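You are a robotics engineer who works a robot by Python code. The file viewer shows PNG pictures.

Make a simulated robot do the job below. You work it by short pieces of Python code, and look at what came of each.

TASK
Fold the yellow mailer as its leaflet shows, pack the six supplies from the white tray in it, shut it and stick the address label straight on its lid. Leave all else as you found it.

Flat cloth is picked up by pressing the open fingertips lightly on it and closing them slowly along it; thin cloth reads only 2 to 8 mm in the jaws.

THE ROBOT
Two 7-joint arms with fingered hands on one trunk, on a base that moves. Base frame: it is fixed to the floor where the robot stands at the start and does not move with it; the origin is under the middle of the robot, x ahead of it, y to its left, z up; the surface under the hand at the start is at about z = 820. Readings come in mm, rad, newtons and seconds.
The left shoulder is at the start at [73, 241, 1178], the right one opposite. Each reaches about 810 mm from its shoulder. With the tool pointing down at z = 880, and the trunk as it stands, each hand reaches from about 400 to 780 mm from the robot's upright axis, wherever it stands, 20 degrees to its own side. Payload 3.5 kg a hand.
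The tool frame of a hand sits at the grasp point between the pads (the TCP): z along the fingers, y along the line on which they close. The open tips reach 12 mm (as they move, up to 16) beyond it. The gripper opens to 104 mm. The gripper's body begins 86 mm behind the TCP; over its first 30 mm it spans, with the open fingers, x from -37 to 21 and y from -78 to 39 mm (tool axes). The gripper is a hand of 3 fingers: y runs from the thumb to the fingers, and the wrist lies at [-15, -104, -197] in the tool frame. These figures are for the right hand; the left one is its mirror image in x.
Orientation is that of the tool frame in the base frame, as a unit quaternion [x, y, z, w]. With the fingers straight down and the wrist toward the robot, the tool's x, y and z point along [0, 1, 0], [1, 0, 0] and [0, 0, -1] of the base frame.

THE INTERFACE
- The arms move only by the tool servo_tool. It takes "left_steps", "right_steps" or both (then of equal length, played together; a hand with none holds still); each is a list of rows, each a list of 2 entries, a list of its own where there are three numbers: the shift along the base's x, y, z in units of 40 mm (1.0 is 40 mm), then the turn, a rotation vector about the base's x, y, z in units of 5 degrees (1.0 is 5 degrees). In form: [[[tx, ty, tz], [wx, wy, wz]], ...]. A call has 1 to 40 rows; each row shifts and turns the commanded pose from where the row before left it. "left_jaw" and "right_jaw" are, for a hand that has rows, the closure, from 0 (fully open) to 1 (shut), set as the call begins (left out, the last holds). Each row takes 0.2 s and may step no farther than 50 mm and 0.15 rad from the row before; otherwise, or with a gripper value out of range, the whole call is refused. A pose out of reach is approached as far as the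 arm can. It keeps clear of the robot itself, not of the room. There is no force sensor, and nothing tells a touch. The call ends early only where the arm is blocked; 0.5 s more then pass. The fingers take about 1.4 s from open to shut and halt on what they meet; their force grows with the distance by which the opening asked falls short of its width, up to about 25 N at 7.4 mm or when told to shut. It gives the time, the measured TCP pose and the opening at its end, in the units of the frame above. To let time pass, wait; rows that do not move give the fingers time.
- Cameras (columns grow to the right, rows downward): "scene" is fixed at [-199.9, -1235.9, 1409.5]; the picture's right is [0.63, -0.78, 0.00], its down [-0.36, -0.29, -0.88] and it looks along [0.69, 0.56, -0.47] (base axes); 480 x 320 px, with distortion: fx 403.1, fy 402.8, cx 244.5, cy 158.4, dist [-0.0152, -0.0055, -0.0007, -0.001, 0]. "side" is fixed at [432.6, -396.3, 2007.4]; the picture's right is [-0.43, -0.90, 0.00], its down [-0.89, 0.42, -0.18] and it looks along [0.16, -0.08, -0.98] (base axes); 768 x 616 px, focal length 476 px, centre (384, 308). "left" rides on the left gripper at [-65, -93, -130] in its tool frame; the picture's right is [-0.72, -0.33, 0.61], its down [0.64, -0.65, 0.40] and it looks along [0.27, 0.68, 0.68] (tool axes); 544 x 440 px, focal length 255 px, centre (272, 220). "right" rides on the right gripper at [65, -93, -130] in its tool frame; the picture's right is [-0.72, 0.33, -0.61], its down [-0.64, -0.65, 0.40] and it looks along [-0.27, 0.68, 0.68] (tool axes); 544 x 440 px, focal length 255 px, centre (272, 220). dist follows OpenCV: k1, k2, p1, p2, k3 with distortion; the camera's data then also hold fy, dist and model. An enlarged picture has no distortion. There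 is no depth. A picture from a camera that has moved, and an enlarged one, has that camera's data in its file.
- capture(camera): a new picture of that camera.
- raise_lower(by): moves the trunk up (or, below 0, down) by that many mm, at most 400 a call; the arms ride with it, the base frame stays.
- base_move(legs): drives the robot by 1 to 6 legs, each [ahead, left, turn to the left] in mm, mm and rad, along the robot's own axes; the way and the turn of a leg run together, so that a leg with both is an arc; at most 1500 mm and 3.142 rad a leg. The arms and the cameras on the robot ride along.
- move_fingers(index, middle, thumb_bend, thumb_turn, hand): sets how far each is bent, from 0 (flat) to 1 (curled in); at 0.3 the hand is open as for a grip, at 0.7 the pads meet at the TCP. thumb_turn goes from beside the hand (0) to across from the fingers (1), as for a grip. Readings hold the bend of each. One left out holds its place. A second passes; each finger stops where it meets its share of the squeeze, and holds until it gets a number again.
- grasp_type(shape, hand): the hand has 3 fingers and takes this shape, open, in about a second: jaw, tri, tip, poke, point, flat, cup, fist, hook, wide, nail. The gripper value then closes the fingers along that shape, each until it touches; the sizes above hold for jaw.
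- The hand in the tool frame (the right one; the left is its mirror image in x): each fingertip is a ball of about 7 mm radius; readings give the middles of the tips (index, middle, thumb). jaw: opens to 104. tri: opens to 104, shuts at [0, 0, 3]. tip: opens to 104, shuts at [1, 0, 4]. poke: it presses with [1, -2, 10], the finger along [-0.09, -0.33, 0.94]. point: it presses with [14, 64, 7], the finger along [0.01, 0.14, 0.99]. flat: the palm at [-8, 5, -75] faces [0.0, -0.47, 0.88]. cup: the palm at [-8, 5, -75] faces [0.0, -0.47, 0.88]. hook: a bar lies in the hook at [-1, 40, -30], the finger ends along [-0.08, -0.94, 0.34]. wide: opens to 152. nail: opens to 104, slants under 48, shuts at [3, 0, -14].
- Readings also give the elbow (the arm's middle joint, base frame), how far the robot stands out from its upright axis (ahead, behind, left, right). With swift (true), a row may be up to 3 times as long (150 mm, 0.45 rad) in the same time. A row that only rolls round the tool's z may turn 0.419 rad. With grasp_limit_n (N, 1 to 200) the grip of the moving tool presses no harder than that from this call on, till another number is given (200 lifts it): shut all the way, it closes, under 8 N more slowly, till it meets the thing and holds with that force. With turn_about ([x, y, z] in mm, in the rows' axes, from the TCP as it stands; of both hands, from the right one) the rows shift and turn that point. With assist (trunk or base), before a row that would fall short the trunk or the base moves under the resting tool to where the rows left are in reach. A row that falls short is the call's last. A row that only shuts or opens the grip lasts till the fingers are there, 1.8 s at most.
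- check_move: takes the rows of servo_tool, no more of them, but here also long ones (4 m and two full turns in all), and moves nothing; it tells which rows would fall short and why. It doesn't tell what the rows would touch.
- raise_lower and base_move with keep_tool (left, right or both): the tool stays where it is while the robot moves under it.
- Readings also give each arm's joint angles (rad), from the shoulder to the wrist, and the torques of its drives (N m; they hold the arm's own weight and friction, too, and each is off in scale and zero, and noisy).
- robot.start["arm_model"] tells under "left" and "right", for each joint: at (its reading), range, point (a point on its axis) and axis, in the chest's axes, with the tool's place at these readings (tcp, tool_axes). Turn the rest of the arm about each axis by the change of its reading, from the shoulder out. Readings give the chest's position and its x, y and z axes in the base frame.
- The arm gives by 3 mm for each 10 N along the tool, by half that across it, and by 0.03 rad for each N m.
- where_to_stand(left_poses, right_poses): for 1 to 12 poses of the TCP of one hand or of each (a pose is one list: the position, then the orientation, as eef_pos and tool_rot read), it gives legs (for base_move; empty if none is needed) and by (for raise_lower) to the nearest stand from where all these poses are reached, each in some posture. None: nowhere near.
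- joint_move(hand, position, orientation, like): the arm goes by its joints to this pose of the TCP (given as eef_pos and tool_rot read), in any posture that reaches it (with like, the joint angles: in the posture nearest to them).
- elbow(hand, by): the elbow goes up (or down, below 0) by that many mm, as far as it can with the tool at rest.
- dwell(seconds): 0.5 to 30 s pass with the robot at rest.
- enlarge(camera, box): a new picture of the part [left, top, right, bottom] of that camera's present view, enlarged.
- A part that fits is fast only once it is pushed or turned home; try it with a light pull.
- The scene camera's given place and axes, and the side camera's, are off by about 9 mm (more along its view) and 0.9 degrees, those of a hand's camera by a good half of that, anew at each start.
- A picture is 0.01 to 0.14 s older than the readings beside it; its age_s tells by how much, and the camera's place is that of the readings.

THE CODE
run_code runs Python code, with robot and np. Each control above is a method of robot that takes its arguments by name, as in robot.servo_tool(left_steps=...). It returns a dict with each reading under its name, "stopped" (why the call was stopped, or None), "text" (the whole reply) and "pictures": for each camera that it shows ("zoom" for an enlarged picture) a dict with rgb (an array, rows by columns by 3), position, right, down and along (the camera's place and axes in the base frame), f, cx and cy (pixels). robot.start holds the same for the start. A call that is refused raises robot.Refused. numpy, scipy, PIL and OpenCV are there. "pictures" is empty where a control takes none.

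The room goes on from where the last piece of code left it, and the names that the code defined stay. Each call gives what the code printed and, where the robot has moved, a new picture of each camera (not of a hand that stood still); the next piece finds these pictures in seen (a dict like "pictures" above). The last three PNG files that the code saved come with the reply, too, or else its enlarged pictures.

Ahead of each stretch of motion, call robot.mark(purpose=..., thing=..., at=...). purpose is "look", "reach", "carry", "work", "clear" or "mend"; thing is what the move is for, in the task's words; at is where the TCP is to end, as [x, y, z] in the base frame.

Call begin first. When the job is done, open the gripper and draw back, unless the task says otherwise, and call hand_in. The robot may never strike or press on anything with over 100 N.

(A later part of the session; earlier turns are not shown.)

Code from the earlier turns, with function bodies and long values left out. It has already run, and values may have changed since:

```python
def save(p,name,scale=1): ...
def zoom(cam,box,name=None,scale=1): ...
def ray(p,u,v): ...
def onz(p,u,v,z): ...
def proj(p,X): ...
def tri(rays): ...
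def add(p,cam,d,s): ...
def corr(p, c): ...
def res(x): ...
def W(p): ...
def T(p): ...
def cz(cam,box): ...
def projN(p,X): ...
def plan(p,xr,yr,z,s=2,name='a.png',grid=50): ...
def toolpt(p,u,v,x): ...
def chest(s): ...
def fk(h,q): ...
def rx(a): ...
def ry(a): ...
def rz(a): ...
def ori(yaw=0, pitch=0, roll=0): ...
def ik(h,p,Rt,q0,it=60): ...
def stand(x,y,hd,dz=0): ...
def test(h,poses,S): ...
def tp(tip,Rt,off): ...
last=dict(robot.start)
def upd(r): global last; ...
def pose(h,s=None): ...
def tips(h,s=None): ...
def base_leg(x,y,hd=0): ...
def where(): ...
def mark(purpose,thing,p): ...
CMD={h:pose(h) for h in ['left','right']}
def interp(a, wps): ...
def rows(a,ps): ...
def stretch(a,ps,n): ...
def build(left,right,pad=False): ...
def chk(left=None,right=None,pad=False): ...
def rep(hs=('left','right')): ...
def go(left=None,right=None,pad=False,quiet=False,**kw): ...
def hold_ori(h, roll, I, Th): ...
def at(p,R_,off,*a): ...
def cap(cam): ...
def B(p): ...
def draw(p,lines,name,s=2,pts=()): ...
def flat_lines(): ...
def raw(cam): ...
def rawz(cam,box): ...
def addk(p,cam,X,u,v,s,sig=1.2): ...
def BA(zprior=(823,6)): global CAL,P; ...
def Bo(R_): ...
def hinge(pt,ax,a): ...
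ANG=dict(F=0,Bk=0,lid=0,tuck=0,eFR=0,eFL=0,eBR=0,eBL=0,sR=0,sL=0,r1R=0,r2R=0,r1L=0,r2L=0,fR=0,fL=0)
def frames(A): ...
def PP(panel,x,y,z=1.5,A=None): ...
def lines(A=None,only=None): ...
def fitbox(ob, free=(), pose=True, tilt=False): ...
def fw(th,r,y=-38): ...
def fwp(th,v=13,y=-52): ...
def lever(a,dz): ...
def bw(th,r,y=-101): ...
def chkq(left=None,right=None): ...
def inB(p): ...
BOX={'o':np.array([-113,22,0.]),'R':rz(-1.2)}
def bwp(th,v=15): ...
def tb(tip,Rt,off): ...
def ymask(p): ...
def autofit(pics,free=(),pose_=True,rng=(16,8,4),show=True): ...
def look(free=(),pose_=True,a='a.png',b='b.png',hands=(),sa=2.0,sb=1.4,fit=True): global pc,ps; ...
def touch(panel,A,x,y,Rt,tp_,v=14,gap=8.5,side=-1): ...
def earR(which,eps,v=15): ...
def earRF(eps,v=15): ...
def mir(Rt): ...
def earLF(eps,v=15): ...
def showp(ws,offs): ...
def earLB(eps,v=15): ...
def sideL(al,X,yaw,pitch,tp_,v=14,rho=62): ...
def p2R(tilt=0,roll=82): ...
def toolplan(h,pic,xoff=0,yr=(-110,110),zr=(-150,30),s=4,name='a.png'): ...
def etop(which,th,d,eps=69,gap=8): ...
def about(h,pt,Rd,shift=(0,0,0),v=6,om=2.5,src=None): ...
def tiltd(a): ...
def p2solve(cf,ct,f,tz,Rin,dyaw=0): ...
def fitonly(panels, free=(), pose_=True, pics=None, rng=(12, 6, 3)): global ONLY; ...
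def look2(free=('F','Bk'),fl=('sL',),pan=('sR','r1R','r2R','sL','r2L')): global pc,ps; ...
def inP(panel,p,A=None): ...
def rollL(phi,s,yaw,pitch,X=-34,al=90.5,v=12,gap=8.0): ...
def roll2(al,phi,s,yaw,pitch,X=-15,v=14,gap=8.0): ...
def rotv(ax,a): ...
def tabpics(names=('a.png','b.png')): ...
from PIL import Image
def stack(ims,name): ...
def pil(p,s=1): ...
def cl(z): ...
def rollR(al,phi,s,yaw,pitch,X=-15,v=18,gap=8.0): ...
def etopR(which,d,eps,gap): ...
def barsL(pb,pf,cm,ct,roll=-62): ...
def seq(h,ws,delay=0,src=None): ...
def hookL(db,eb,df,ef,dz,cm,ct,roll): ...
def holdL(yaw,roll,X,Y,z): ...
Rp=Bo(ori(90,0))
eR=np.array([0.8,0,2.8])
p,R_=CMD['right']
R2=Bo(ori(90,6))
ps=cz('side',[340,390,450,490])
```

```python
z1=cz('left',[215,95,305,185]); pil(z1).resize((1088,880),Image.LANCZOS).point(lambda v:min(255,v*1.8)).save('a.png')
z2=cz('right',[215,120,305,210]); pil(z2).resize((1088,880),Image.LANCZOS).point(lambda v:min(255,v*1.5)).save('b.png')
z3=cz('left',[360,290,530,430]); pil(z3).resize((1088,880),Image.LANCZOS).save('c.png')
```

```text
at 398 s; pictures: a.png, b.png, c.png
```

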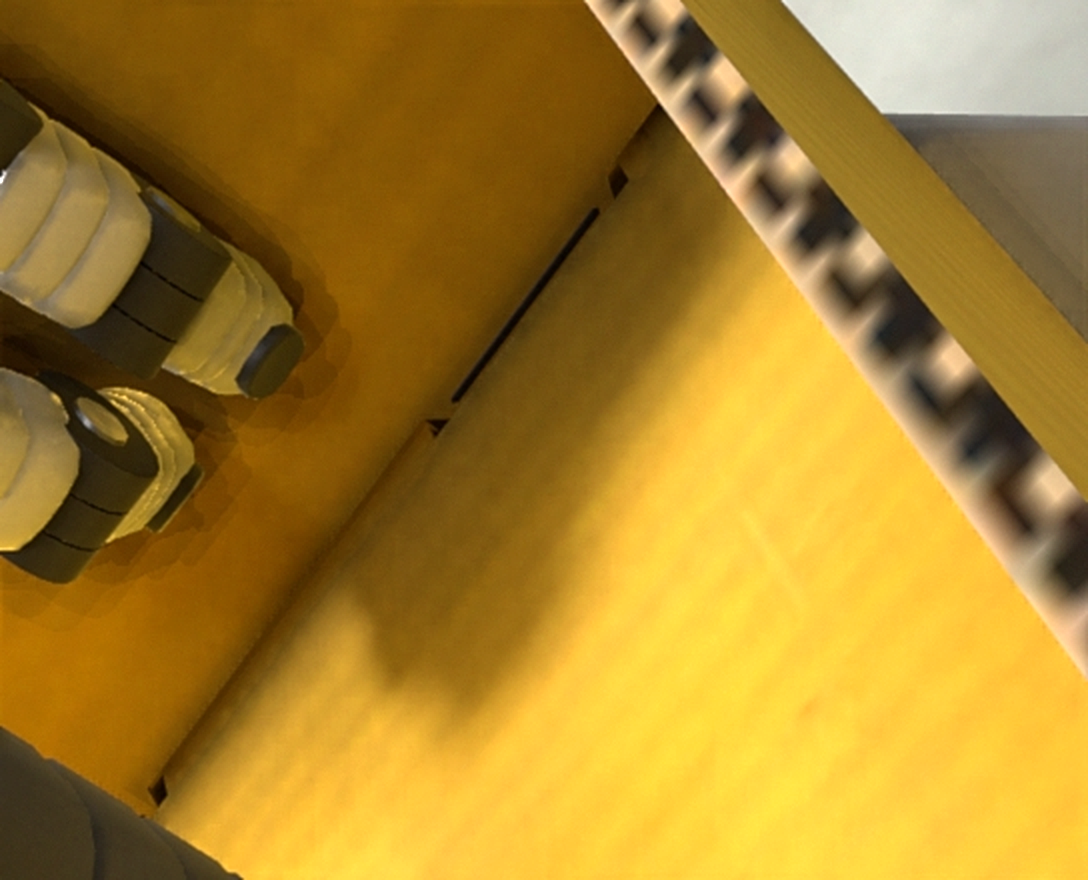

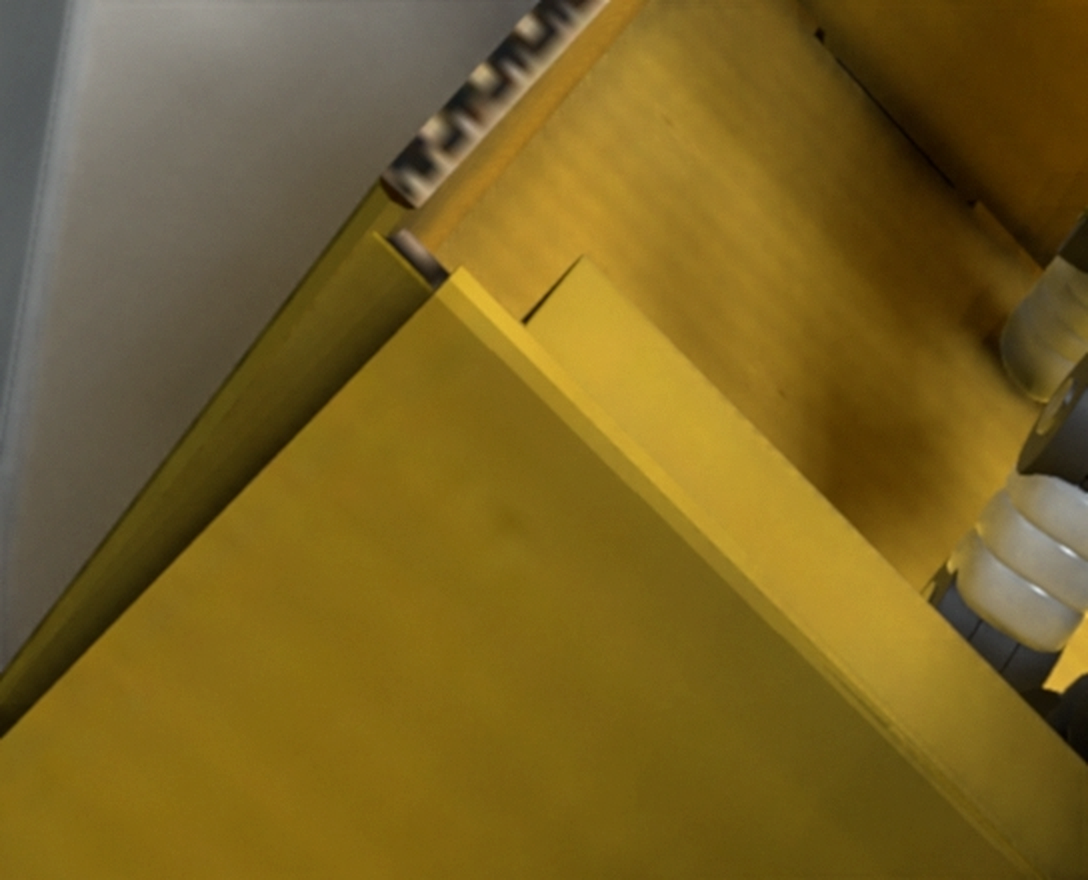

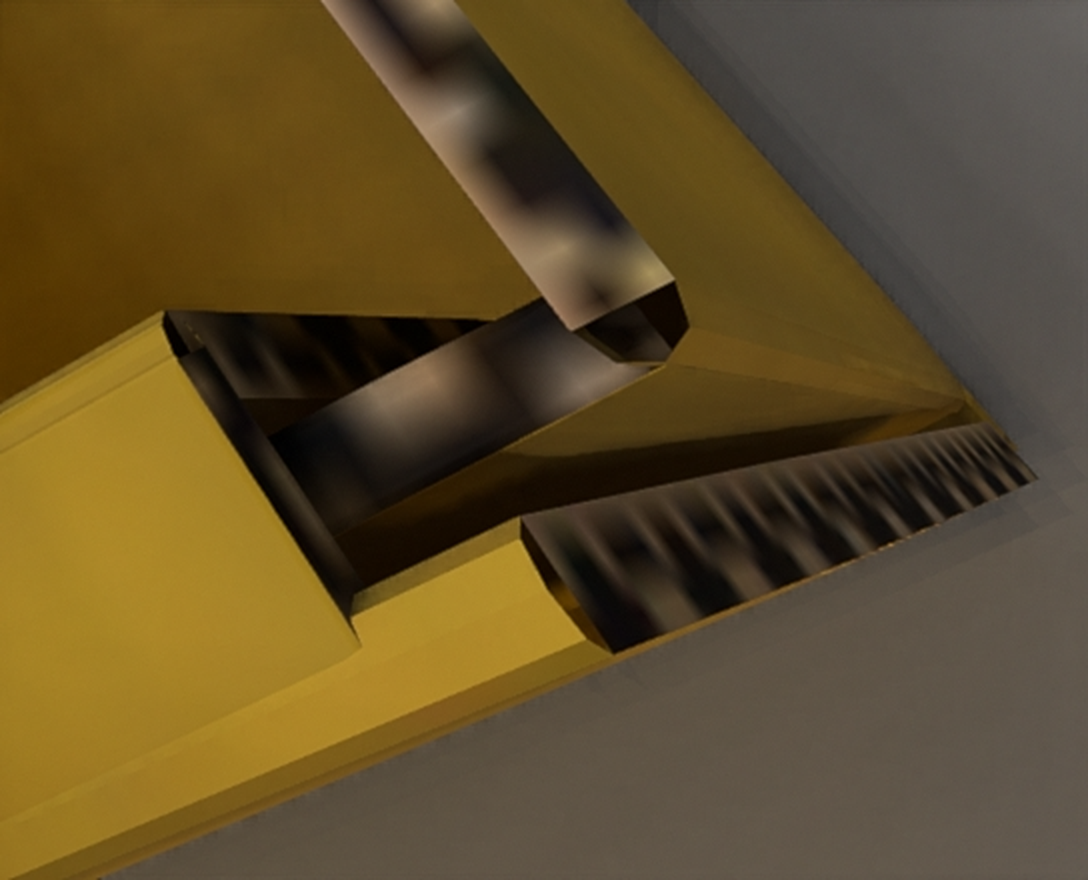

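```python
def toB(pose_): return (inB(pose_[0]),BOX['R'].T@pose_[1])
def ride(localrows,o1,yaw1,t):
    # poses given in the box frame, box moving from its pose to (o1,yaw1); t = progress per row
    o0=BOX['o'].copy(); y0=np.degrees(np.arctan2(BOX['R'][1,0],BOX['R'][0,0])); out=[]
    for (p,R_),s in zip(localrows,t):
        Rb=rz(y0+(yaw1-y0)*s); o=o0+(np.array(o1,float)-o0)*s; out.append((o+Rb@p,Rb@R_,60,9))
    return out
LB=toB(CMD['left']); RB=toB(CMD['right'])
Rpress=ori(-80,25)
up=(LB[0]+[0,0,24],LB[1],12)
locL=interp(up[:2],[(LB[0]+[0,-10,118],LB[1],32),(np.array([30,-60,135.]),Rpress,22,5),(np.array([38,-122,122.]),Rpress,16)])
n=len(locL); t=np.clip((np.arange(1,n+1)-3)/(n-3),0,1); t=t*t*(3-2*t)*.5+t*.5
O1=(-62,12,0)
wl4=ride(locL,O1,0,t); wr4=ride([RB]*n,O1,0,t)
print(n,[w[0].round(0).tolist() for w in wr4])
u=[(B(up[0]),Bo(up[1]),12)]
end=(np.array(O1)+[38,-123,72.],Rpress,20)
chk(left=u+wl4+[end],right=[CMD['right']+(60,)]*2+wr4,pad=True)
```

```text
13 [[-123.0, 10.0, 32.0], [-123.0, 10.0, 32.0], [-123.0, 10.0, 32.0], [-120.0, 2.0, 32.0], [-117.0, -10.0, 32.0], [-113.0, -24.0, 32.0], [-108.0, -39.0, 32.0], [-103.0, -55.0, 32.0], [-97.0, -71.0, 32.0], [-92.0, -85.0, 32.0], [-87.0, -98.0, 32.0], [-83.0, -108.0, 32.0], [-81.0, -115.0, 32.0]]
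18 rows: every row is in reach
at 398 s; pictures: scene, side
```

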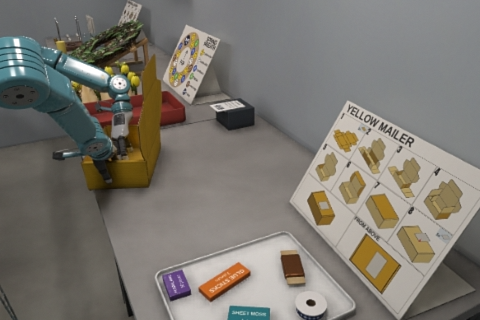

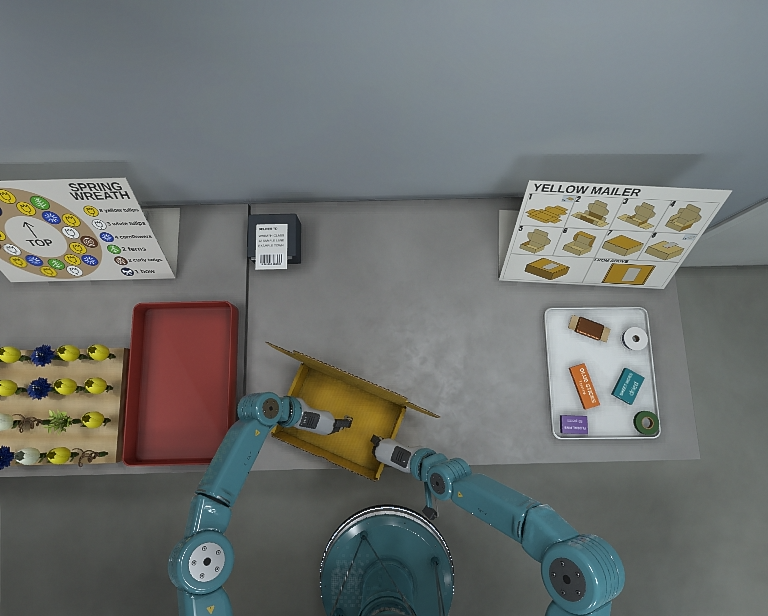

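```python
locL=interp(up[:2],[(LB[0]+[0,-10,118],LB[1],32),(np.array([41,-55,135.]),Rpress,22,5),(np.array([40,-122,120.]),Rpress,16)])
n=len(locL); t=np.clip((np.arange(1,n+1)-3)/(n-3),0,1); t=t*t*(3-2*t)*.5+t*.5
wl4=ride(locL,O1,0,t); wr4=ride([RB]*n,O1,0,t)
mark('clear','floor of the mailer',u[0][0])
r=go(left=u,quiet=True)
mark('carry','mailer, square and fully onto the table',wr4[-1][0])
r=go(left=wl4,right=wr4,left_jaw=1.0)
BOX['o']=np.array([-62.,12,0]); BOX['R']=rz(0)
ps=cz('side',[290,355,500,520]);pc=cz('scene',[55,105,195,265])
ANG.update(sR=88,r1R=70,r2R=110)
fitonly(('F','fL','fR','sL','lid','tuck'),('F','Bk'))
print([inB(x).round(1) for x in tips('right')],[inB(x).round(1) for x in tips('left')],last['left_fingertips'])
draw(ps,lines(),'a.png',1.2); draw(pc,lines(),'b.png',1.6); draw(cap('left'),lines(only=('sR','r1R','r2R','F')),'c.png',1.8)
```

```text
left tcp [ -24.83 -111.8   118.6 ] err [-2.83 -1.8  -1.4 ] rot [-0.61 -1.28  0.31] w 38.8 elbow [-257.02  229.48  334.3 ] 
   tips [[-22.4, -163.8, 139.2], [-12.8, -115.1, 117.7], [-28.3, -93.6, 106.6]] q [1.674, -0.026, -2.005, 0.768, -0.073, 0.599, 1.658]
right tcp [ -79.49 -116.32   33.2 ] err [ 1.03 -1.01  1.5 ] rot [-0.35 -0.67  0.37] w 11.2 elbow [-281.64 -349.6   351.9 ] 
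   tips [[-86.5, -104.3, 31.1], [-68.5, -104.4, 32.3], [-80.4, -123.3, 31.7]] q [1.756, 0.539, -2.169, 1.208, -0.408, 0.799, 1.58]
auto {'x': -52.1, 'y': 14.5, 'yaw': -4.8, 'F': 88.6, 'Bk': 86.2} n 154 med 0.77
[array([ -24.3, -121.3,   31.1]), array([  -6.3, -119.8,   32.3]), array([ -16.6, -139.7,   31.7])] [array([  44.6, -175.1,  139.2]), array([  50.1, -125.8,  117.7]), array([  32.8, -105.7,  106.6])] [[-6.5, 55.5, 3.8], [11.2, 4.4, 3.4], [-0.4, -21.9, 2.7]]
at 405 s; pictures: scene, right, left, side, a.png, b.png, c.png
```

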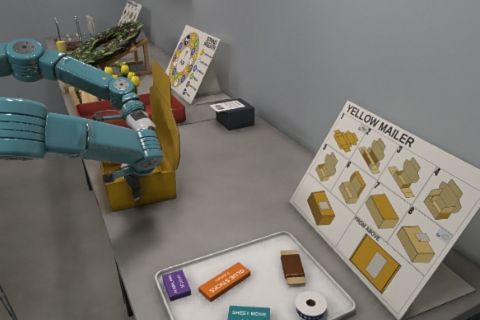

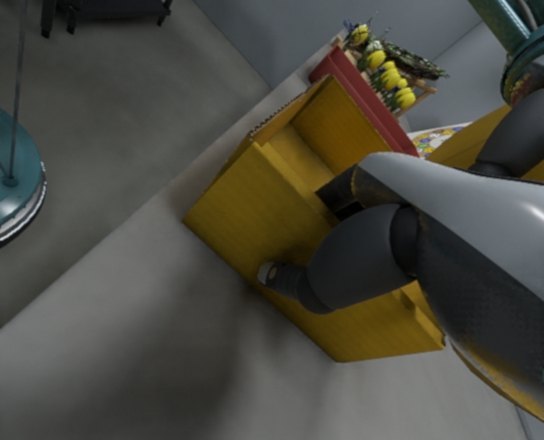

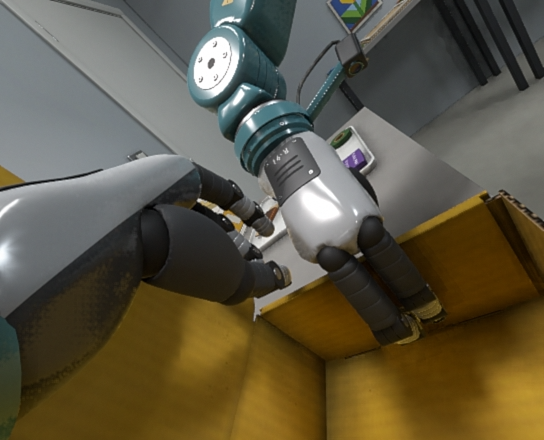

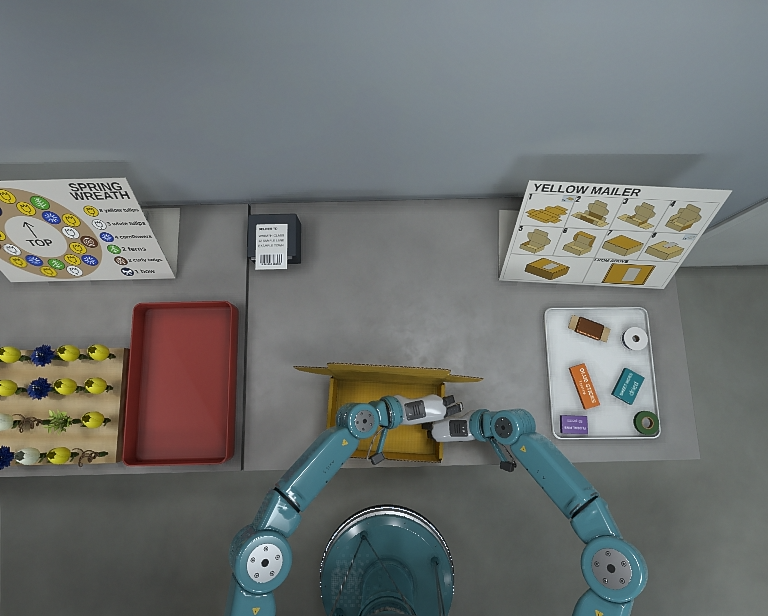

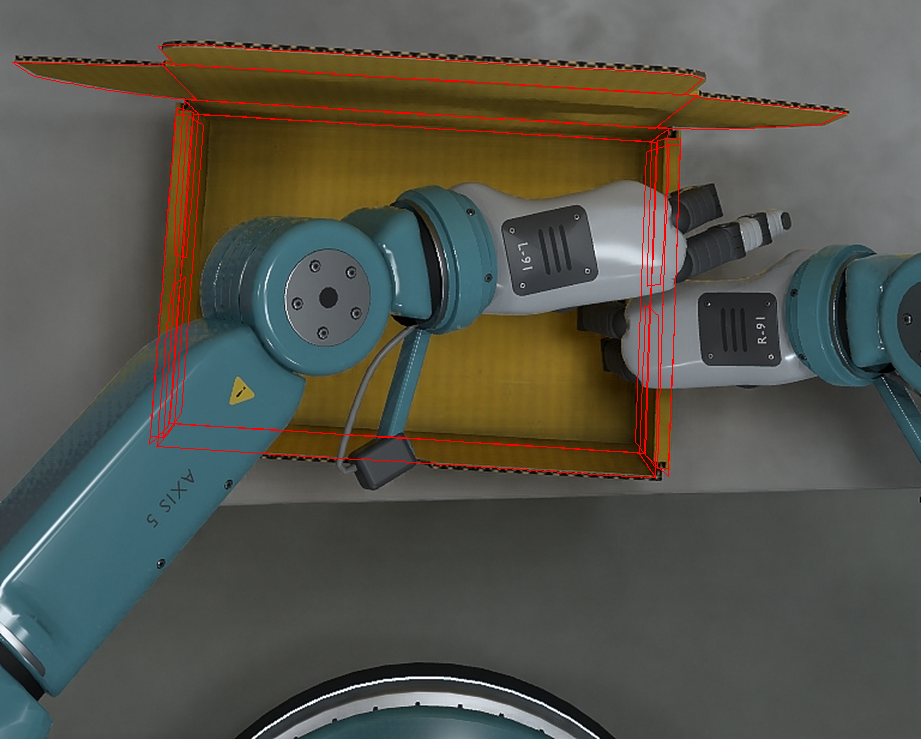

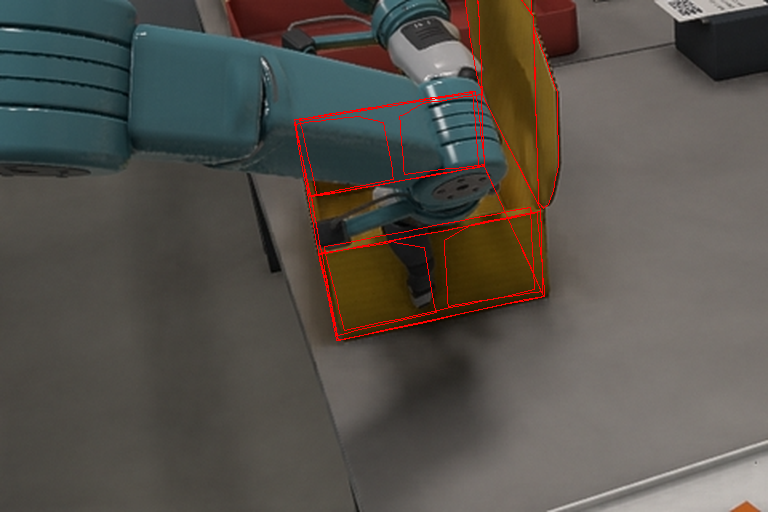

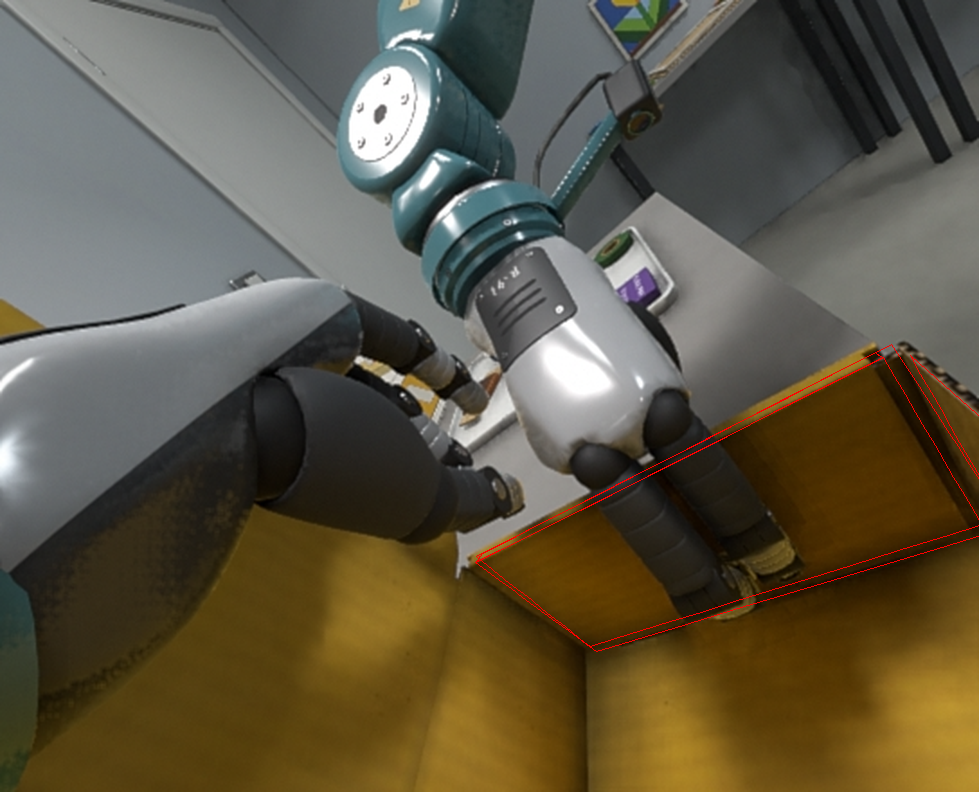

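```python
pl=cap('left'); pr=cap('right')
ANG.update(F=86,Bk=86.7); BOX['o']=np.array([-57.,13,0]); BOX['R']=rz(-3.5)
fitonly(('F','fL','fR','sL','sR','lid','tuck'),('Bk','lid','F'),pics=[ps,pc,pr])
print([inB(x).round(1) for x in tips('right')],[inB(x).round(1) for x in tips('left')])
draw(ps,lines(),'a.png',1.2); draw(pr,lines(),'b.png',1.8); draw(pl,lines(only=('sR','r1R','r2R','F','Bk')),'c.png',1.8)
print([ (k,last[k]) for k in last if 'left' in k and ('bend' in k or 'finger' in k or 'grip' in k)])
```

```text
auto {'x': -49.1, 'y': 12.8, 'yaw': -4.9, 'Bk': 87.8, 'lid': -1.3, 'F': 87.0} n 261 med 0.96
[array([ -27.3, -119.9,   31.1]), array([  -9.2, -118.4,   32.3]), array([ -19.5, -138.3,   31.7])] [array([  41.8, -173.7,  139.2]), array([  47.1, -124.3,  117.7]), array([  29.9, -104.2,  106.6])]
[('left_bend', [0.32, 0.7, 0.6, 1.0]), ('left_fingertips', [[-6.5, 55.5, 3.8], [11.2, 4.4, 3.4], [-0.4, -21.9, 2.7]])]
at 406 s; pictures: a.png, b.png, c.png
```

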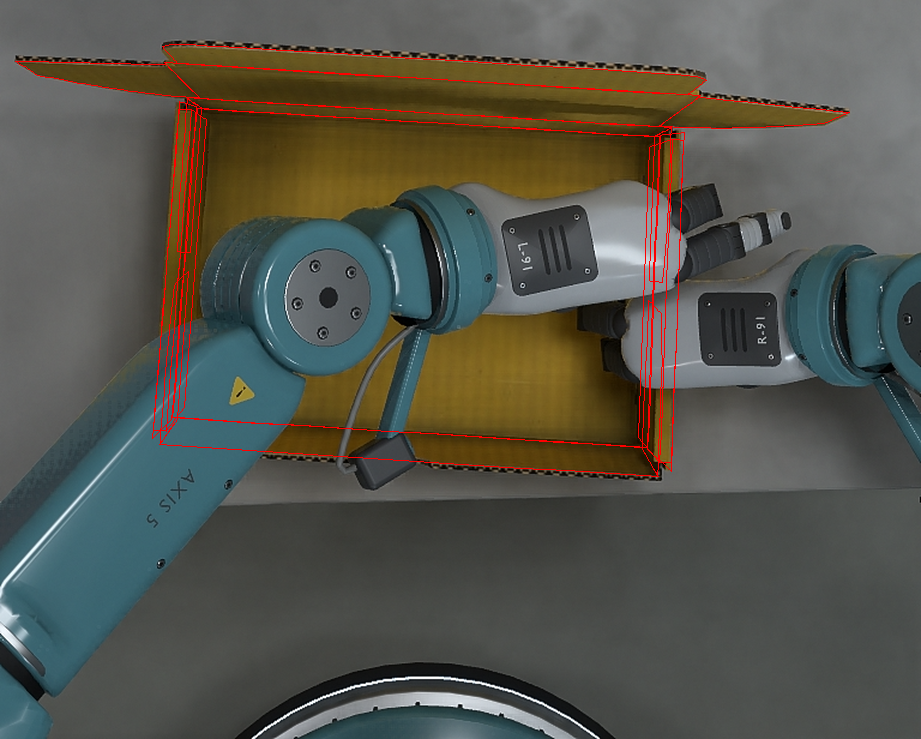

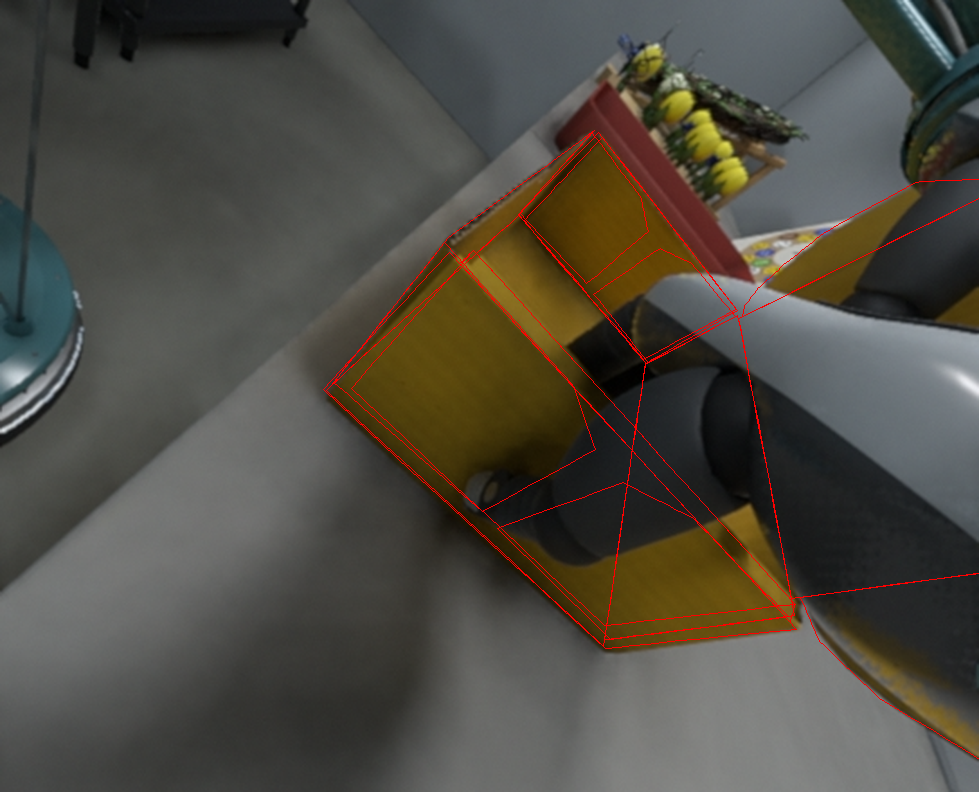

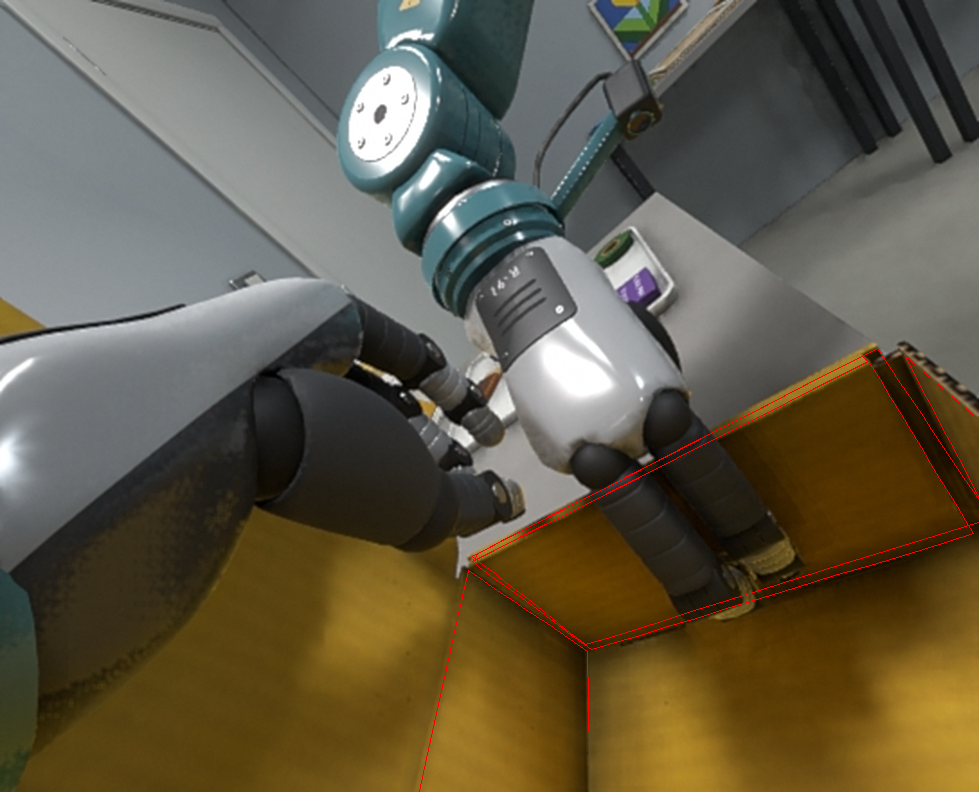

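```python
Rq=Bo(ori(-78,22))
eL=np.array([-2.5,-1.8,-1.2])
TH=np.array([0,-6,3.])
pA=B((38,-126,104))-Rq@TH-eL
mark('work','right roll of the mailer, to lock its tabs',pA)
p,R_=CMD['right']
r=go(left=[(pA,Rq,5,2)],left_jaw=1.0)
r=go(right=[(p,R_)],right_jaw=1.0,grasp_limit_n=12,quiet=True); rep()
print([inB(x).round(1) for x in tips('right')],[inB(x).round(1) for x in tips('left')],last['left_fingertips'])
pl=cap('left'); draw(pl,lines(only=('sR','r1R','r2R')),'a.png',1.8,tips('left'))
z1=cz('left',[320,290,420,380]); pil(z1).resize((1088,880),Image.LANCZOS).point(lambda v:min(255,v*1.8)).save('b.png')
```

```text
left tcp [ -21.71 -121.04  107.5 ] err [-2.7  -2.42 -2.73] rot [-0.73 -1.    0.28] w 0.0 elbow [-269.6   183.61  318.6 ] 
   tips [[-25.5, -132.2, 107.0], [-10.0, -122.9, 105.8], [-21.5, -117.4, 102.3]] q [1.627, -0.173, -2.04, 0.476, -0.096, 0.785, 1.676]
left tcp [ -21.58 -121.09  107.7 ] err [-2.56 -2.47 -2.53] rot [-0.73 -1.    0.28] w 0.0 elbow [-269.6   183.61  318.6 ] 
   tips [[-28.4, -127.7, 106.4], [-12.5, -121.8, 105.6], [-21.9, -120.2, 106.1]] q [1.627, -0.171, -2.04, 0.48, -0.096, 0.784, 1.676]
right tcp [ -79.39 -116.06   33.3 ] err [ 1.13 -0.75  1.6 ] rot [-0.35 -0.67  0.37] w 12.6 elbow [-283.51 -355.62  352.6 ] 
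   tips [[-85.1, -103.9, 30.7], [-68.8, -104.7, 34.0], [-79.4, -124.5, 30.5]] q [1.758, 0.539, -2.171, 1.21, -0.408, 0.796, 1.581]
[array([ -25.9, -119.3,   30.7]), array([  -9.5, -118.7,   34. ]), array([ -18.4, -139.4,   30.5])] [array([  32.7, -138.2,  106.4]), array([  48.1, -131. ,  105.6]), array([  38.5, -130.1,  106.1])] [[-7.6, 4.8, 3.3], [8.9, 0.9, 2.8], [-0.2, -1.5, 1.1]]
at 408 s; pictures: scene, left, side, a.png, b.png
```

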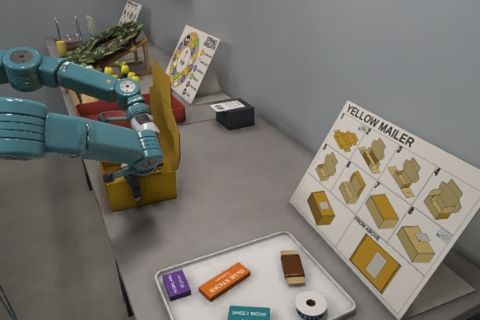

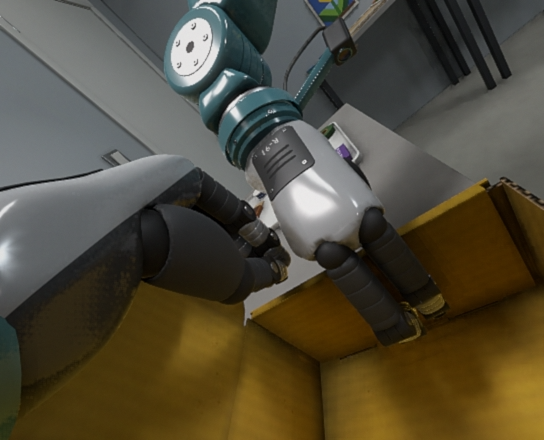

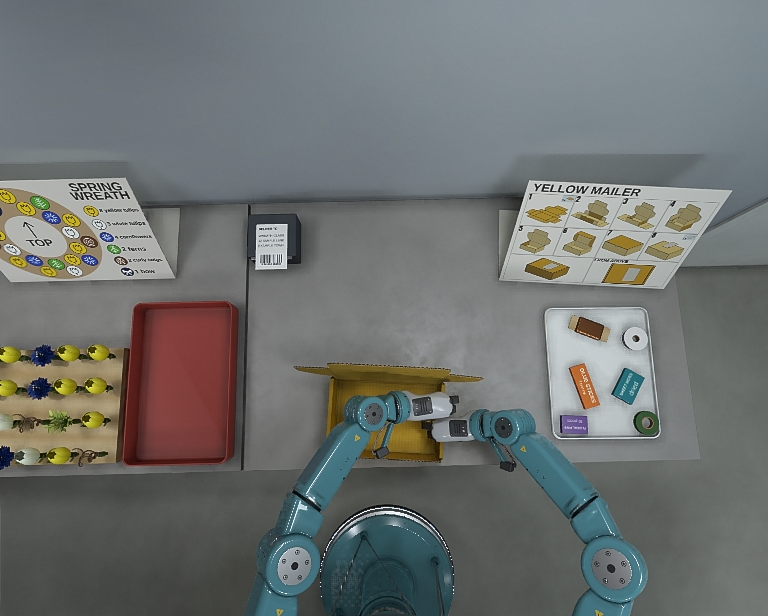

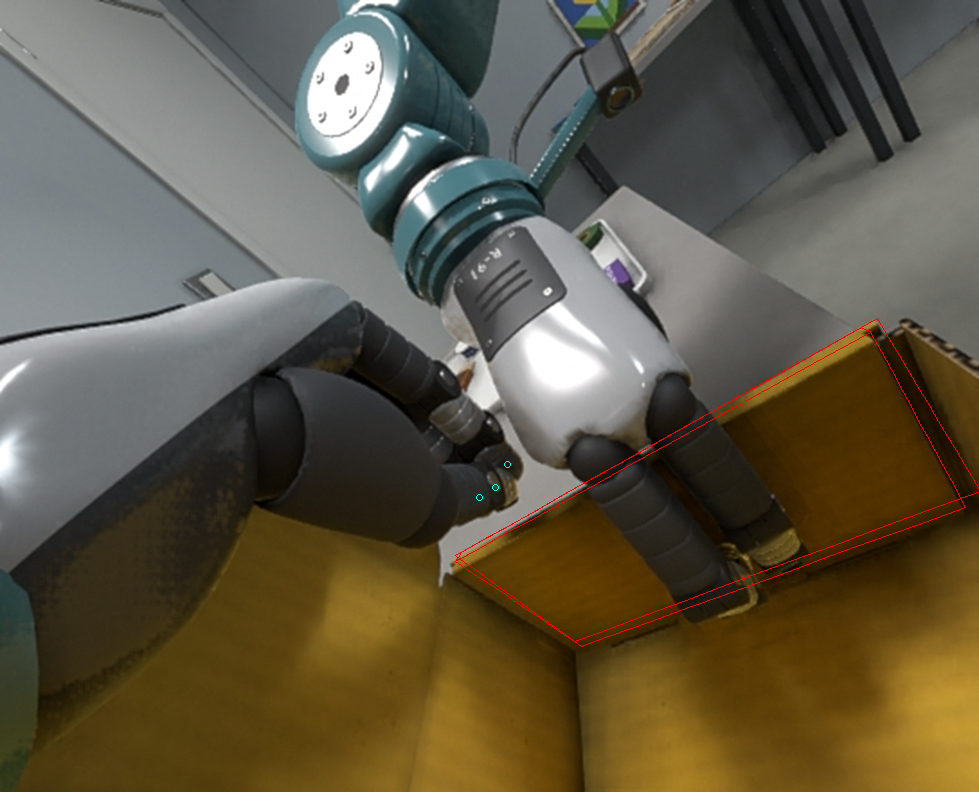

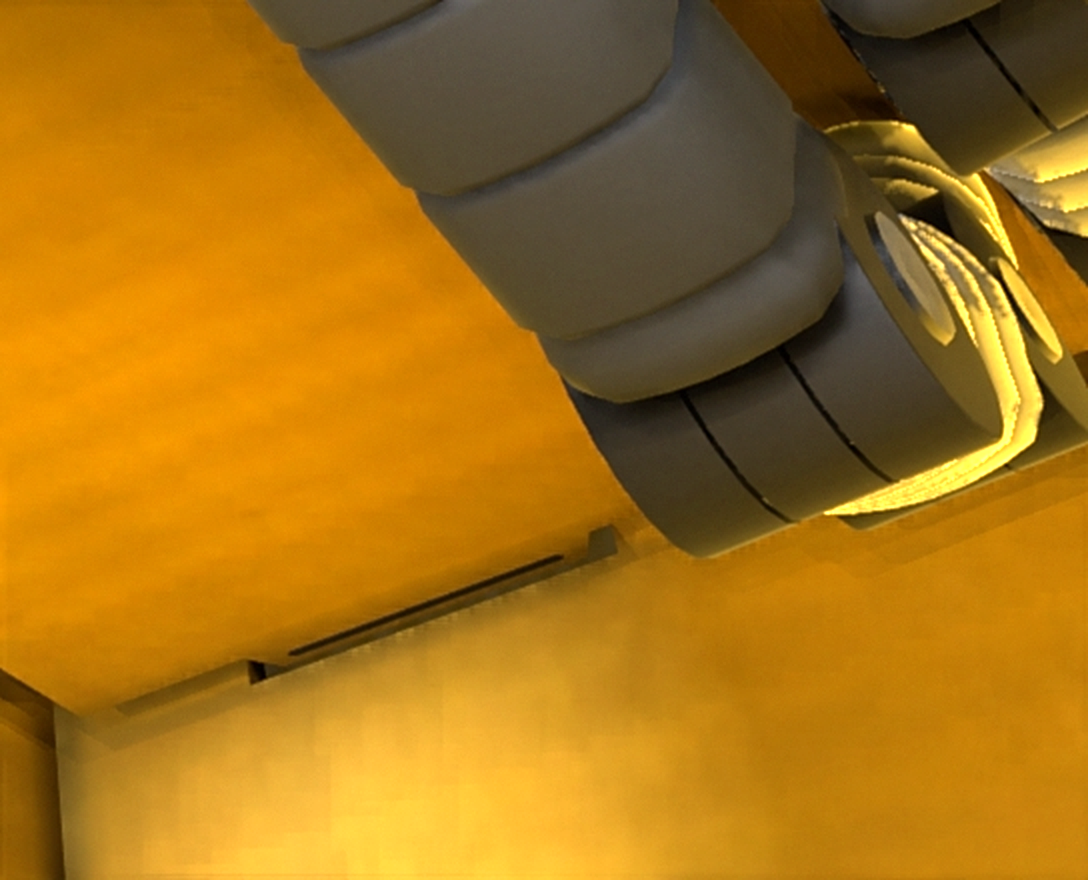

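```python
p,R_=CMD['left']; z0=p[2]
pa=p+BOX['R']@[1,5,-8]; pb=p+BOX['R']@[1,5.5,-28]
ws=[(pa,R_,5),(pb,R_,4)]
if chk(left=ws):
    r=go(left=ws); rep(['right'])
    print([inB(x).round(1) for x in tips('right')],[inB(x).round(1) for x in tips('left')])
pl=cap('left')
def tabzoom(X,name,cam='left',Y=-123.5,hw=45):
    pic=cap(cam); u,v=proj(pic,W(B((X,Y,3)))); z=cz(cam,[int(u-hw),int(v-hw*.8),int(u+hw),int(v+hw*.8)]); pil(z).resize((816,660),Image.LANCZOS).point(lambda v:min(255,v*1.8)).save(name)
tabzoom(45,'a.png'); tabzoom(-45,'b.png'); pil(pl).resize((1088,880)).save('c.png')
```

```text
8 rows: every row is in reach
left tcp [ -18.75 -118.37   96.  ] err [-1.21 -5.14 13.77] rot [-1.61 -1.36  0.29] w 0.0 elbow [-279.74  162.48  297.4 ] 
   tips [[-23.4, -129.4, 95.9], [-7.4, -118.4, 95.4], [-19.2, -120.4, 96.4]] q [1.515, -0.237, -1.796, 0.269, -0.353, 0.895, 1.656]
right tcp [ -80.51 -116.02   35.  ] err [ 0.01 -0.71  3.3 ] rot [-0.43 -0.8   0.36] w 11.9 elbow [-283.4  -351.28  355.8 ] 
   tips [[-87.1, -103.9, 33.3], [-69.4, -103.9, 34.7], [-79.2, -124.1, 32.5]] q [1.752, 0.536, -2.169, 1.203, -0.408, 0.796, 1.578]
[array([ -27.8, -119.5,   33.3]), array([ -10.2, -118. ,   34.7]), array([ -18.3, -139. ,   32.5])] [array([  37.9, -139.5,   95.9]), array([  52.8, -127.1,   95.4]), array([  41.2, -130.2,   96.4])]
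at 410 s; pictures: scene, left, side, a.png, b.png, c.png
```

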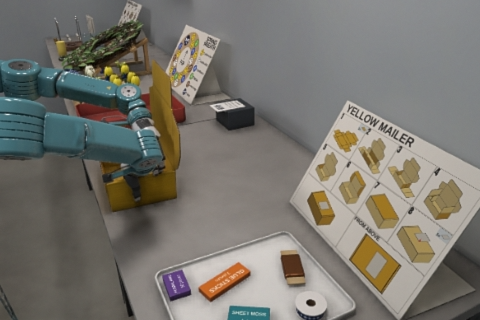

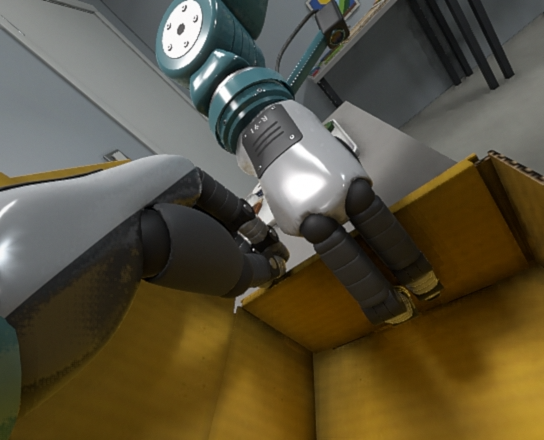

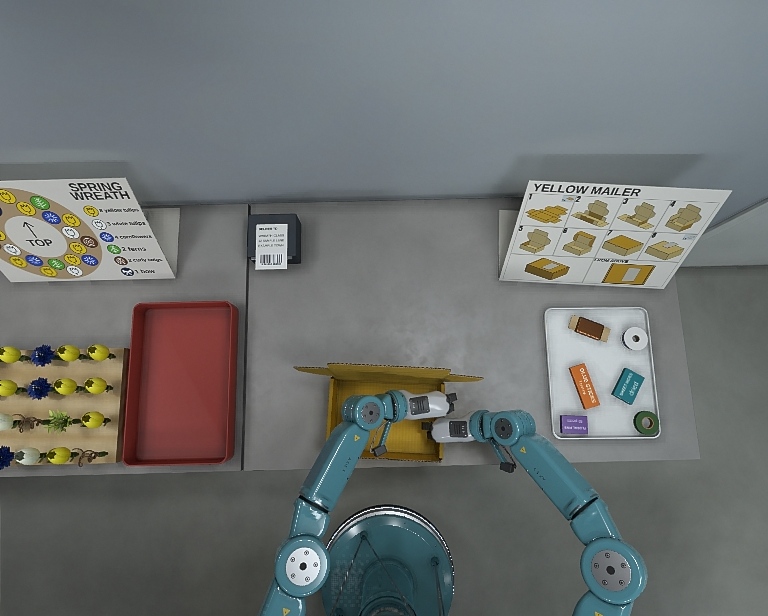

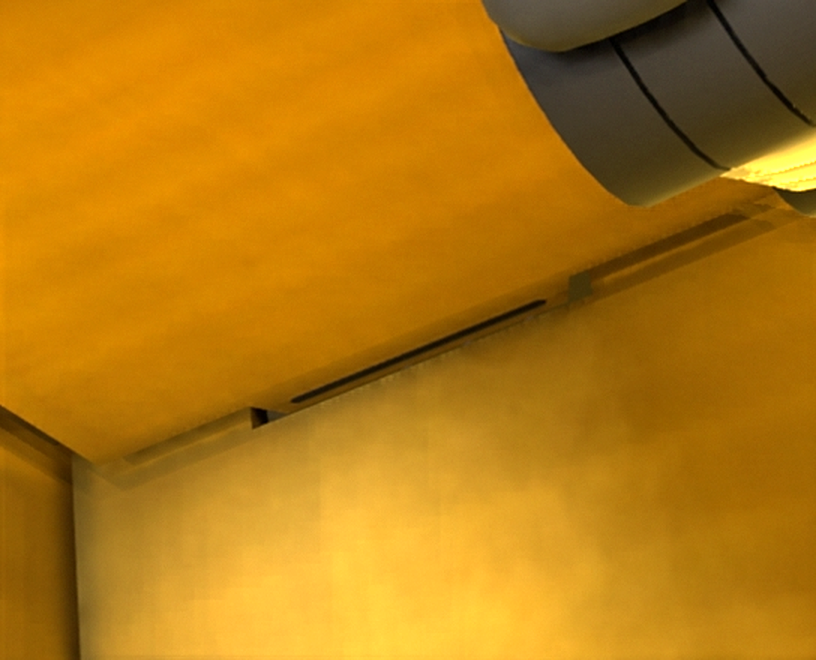

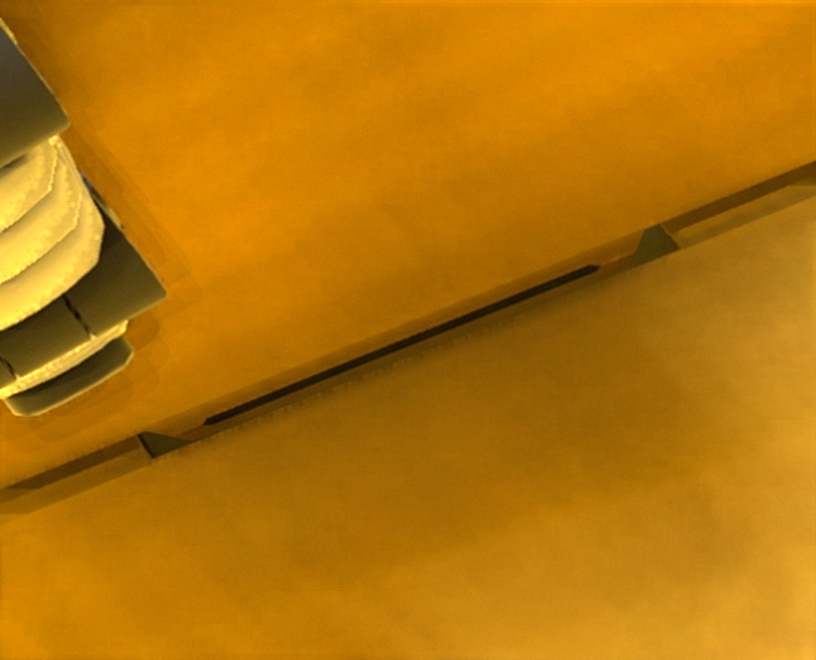

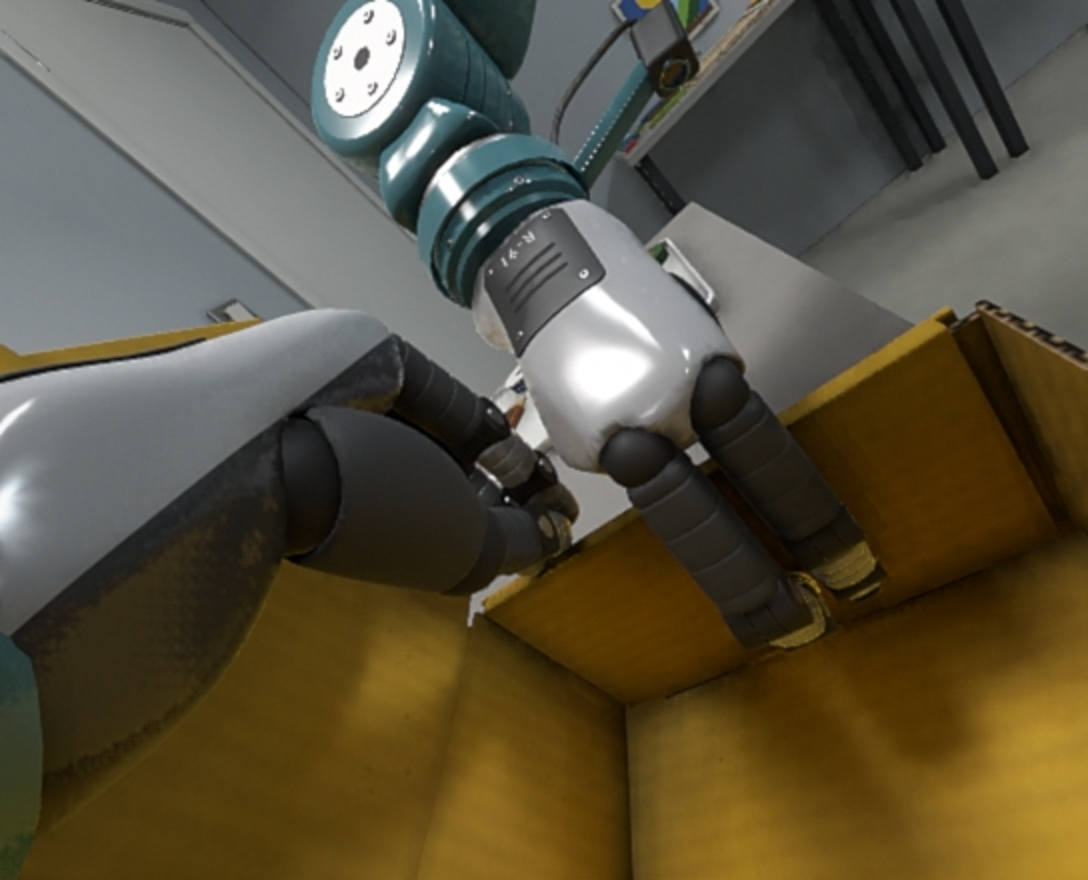

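```python
p,R_=CMD['right']; R2=rotv(BOX['R'][:,0],-8)@R_
print((BOX['R'].T@R2@np.array([0,1,0])).round(3),(BOX['R'].T@R_@np.array([0,1,0])).round(3))
r=go(right=[(p+[0,0,-1],R2,2,2.7)],right_jaw=1.0,grasp_limit_n=8,quiet=True)
p,R_=CMD['left']
r=go(left=[(p+BOX['R']@[0,4,-2],R_,2)],quiet=True); rep()
print([inB(x).round(1) for x in tips('right')],[inB(x).round(1) for x in tips('left')])
tabzoom(45,'a.png'); tabzoom(-45,'b.png'); pil(cap('left')).resize((1088,880)).save('c.png')
```

```text
[-0.09  1.   -0.03] [-0.09  0.99  0.1 ]
left tcp [ -19.38 -116.02   95.9 ] err [-2.18 -6.78 15.67] rot [-1.7  -1.44  0.07] w 0.0 elbow [-276.29  171.54  294.5 ] 
   tips [[-25.0, -126.0, 95.9], [-8.1, -116.0, 95.4], [-19.1, -118.6, 97.2]] q [1.508, -0.218, -1.726, 0.298, -0.429, 0.89, 1.669]
right tcp [ -80.27 -115.58   34.9 ] err [ 0.25 -0.27  4.2 ] rot [-0.34 -0.82  0.81] w 10.9 elbow [-274.54 -330.97  366.8 ] 
   tips [[-85.3, -102.9, 30.8], [-69.2, -103.6, 32.8], [-80.2, -124.7, 33.5]] q [1.826, 0.459, -2.251, 1.215, -0.501, 0.785, 1.726]
[array([ -26.2, -118.4,   30.8]), array([ -10.1, -117.7,   32.8]), array([ -19.2, -139.7,   33.5])] [array([  35.9, -136.2,   95.9]), array([  51.9, -124.8,   95.4]), array([  41.2, -128.3,   97.2])]
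at 412 s; pictures: scene, right, side, a.png, b.png, c.png
```

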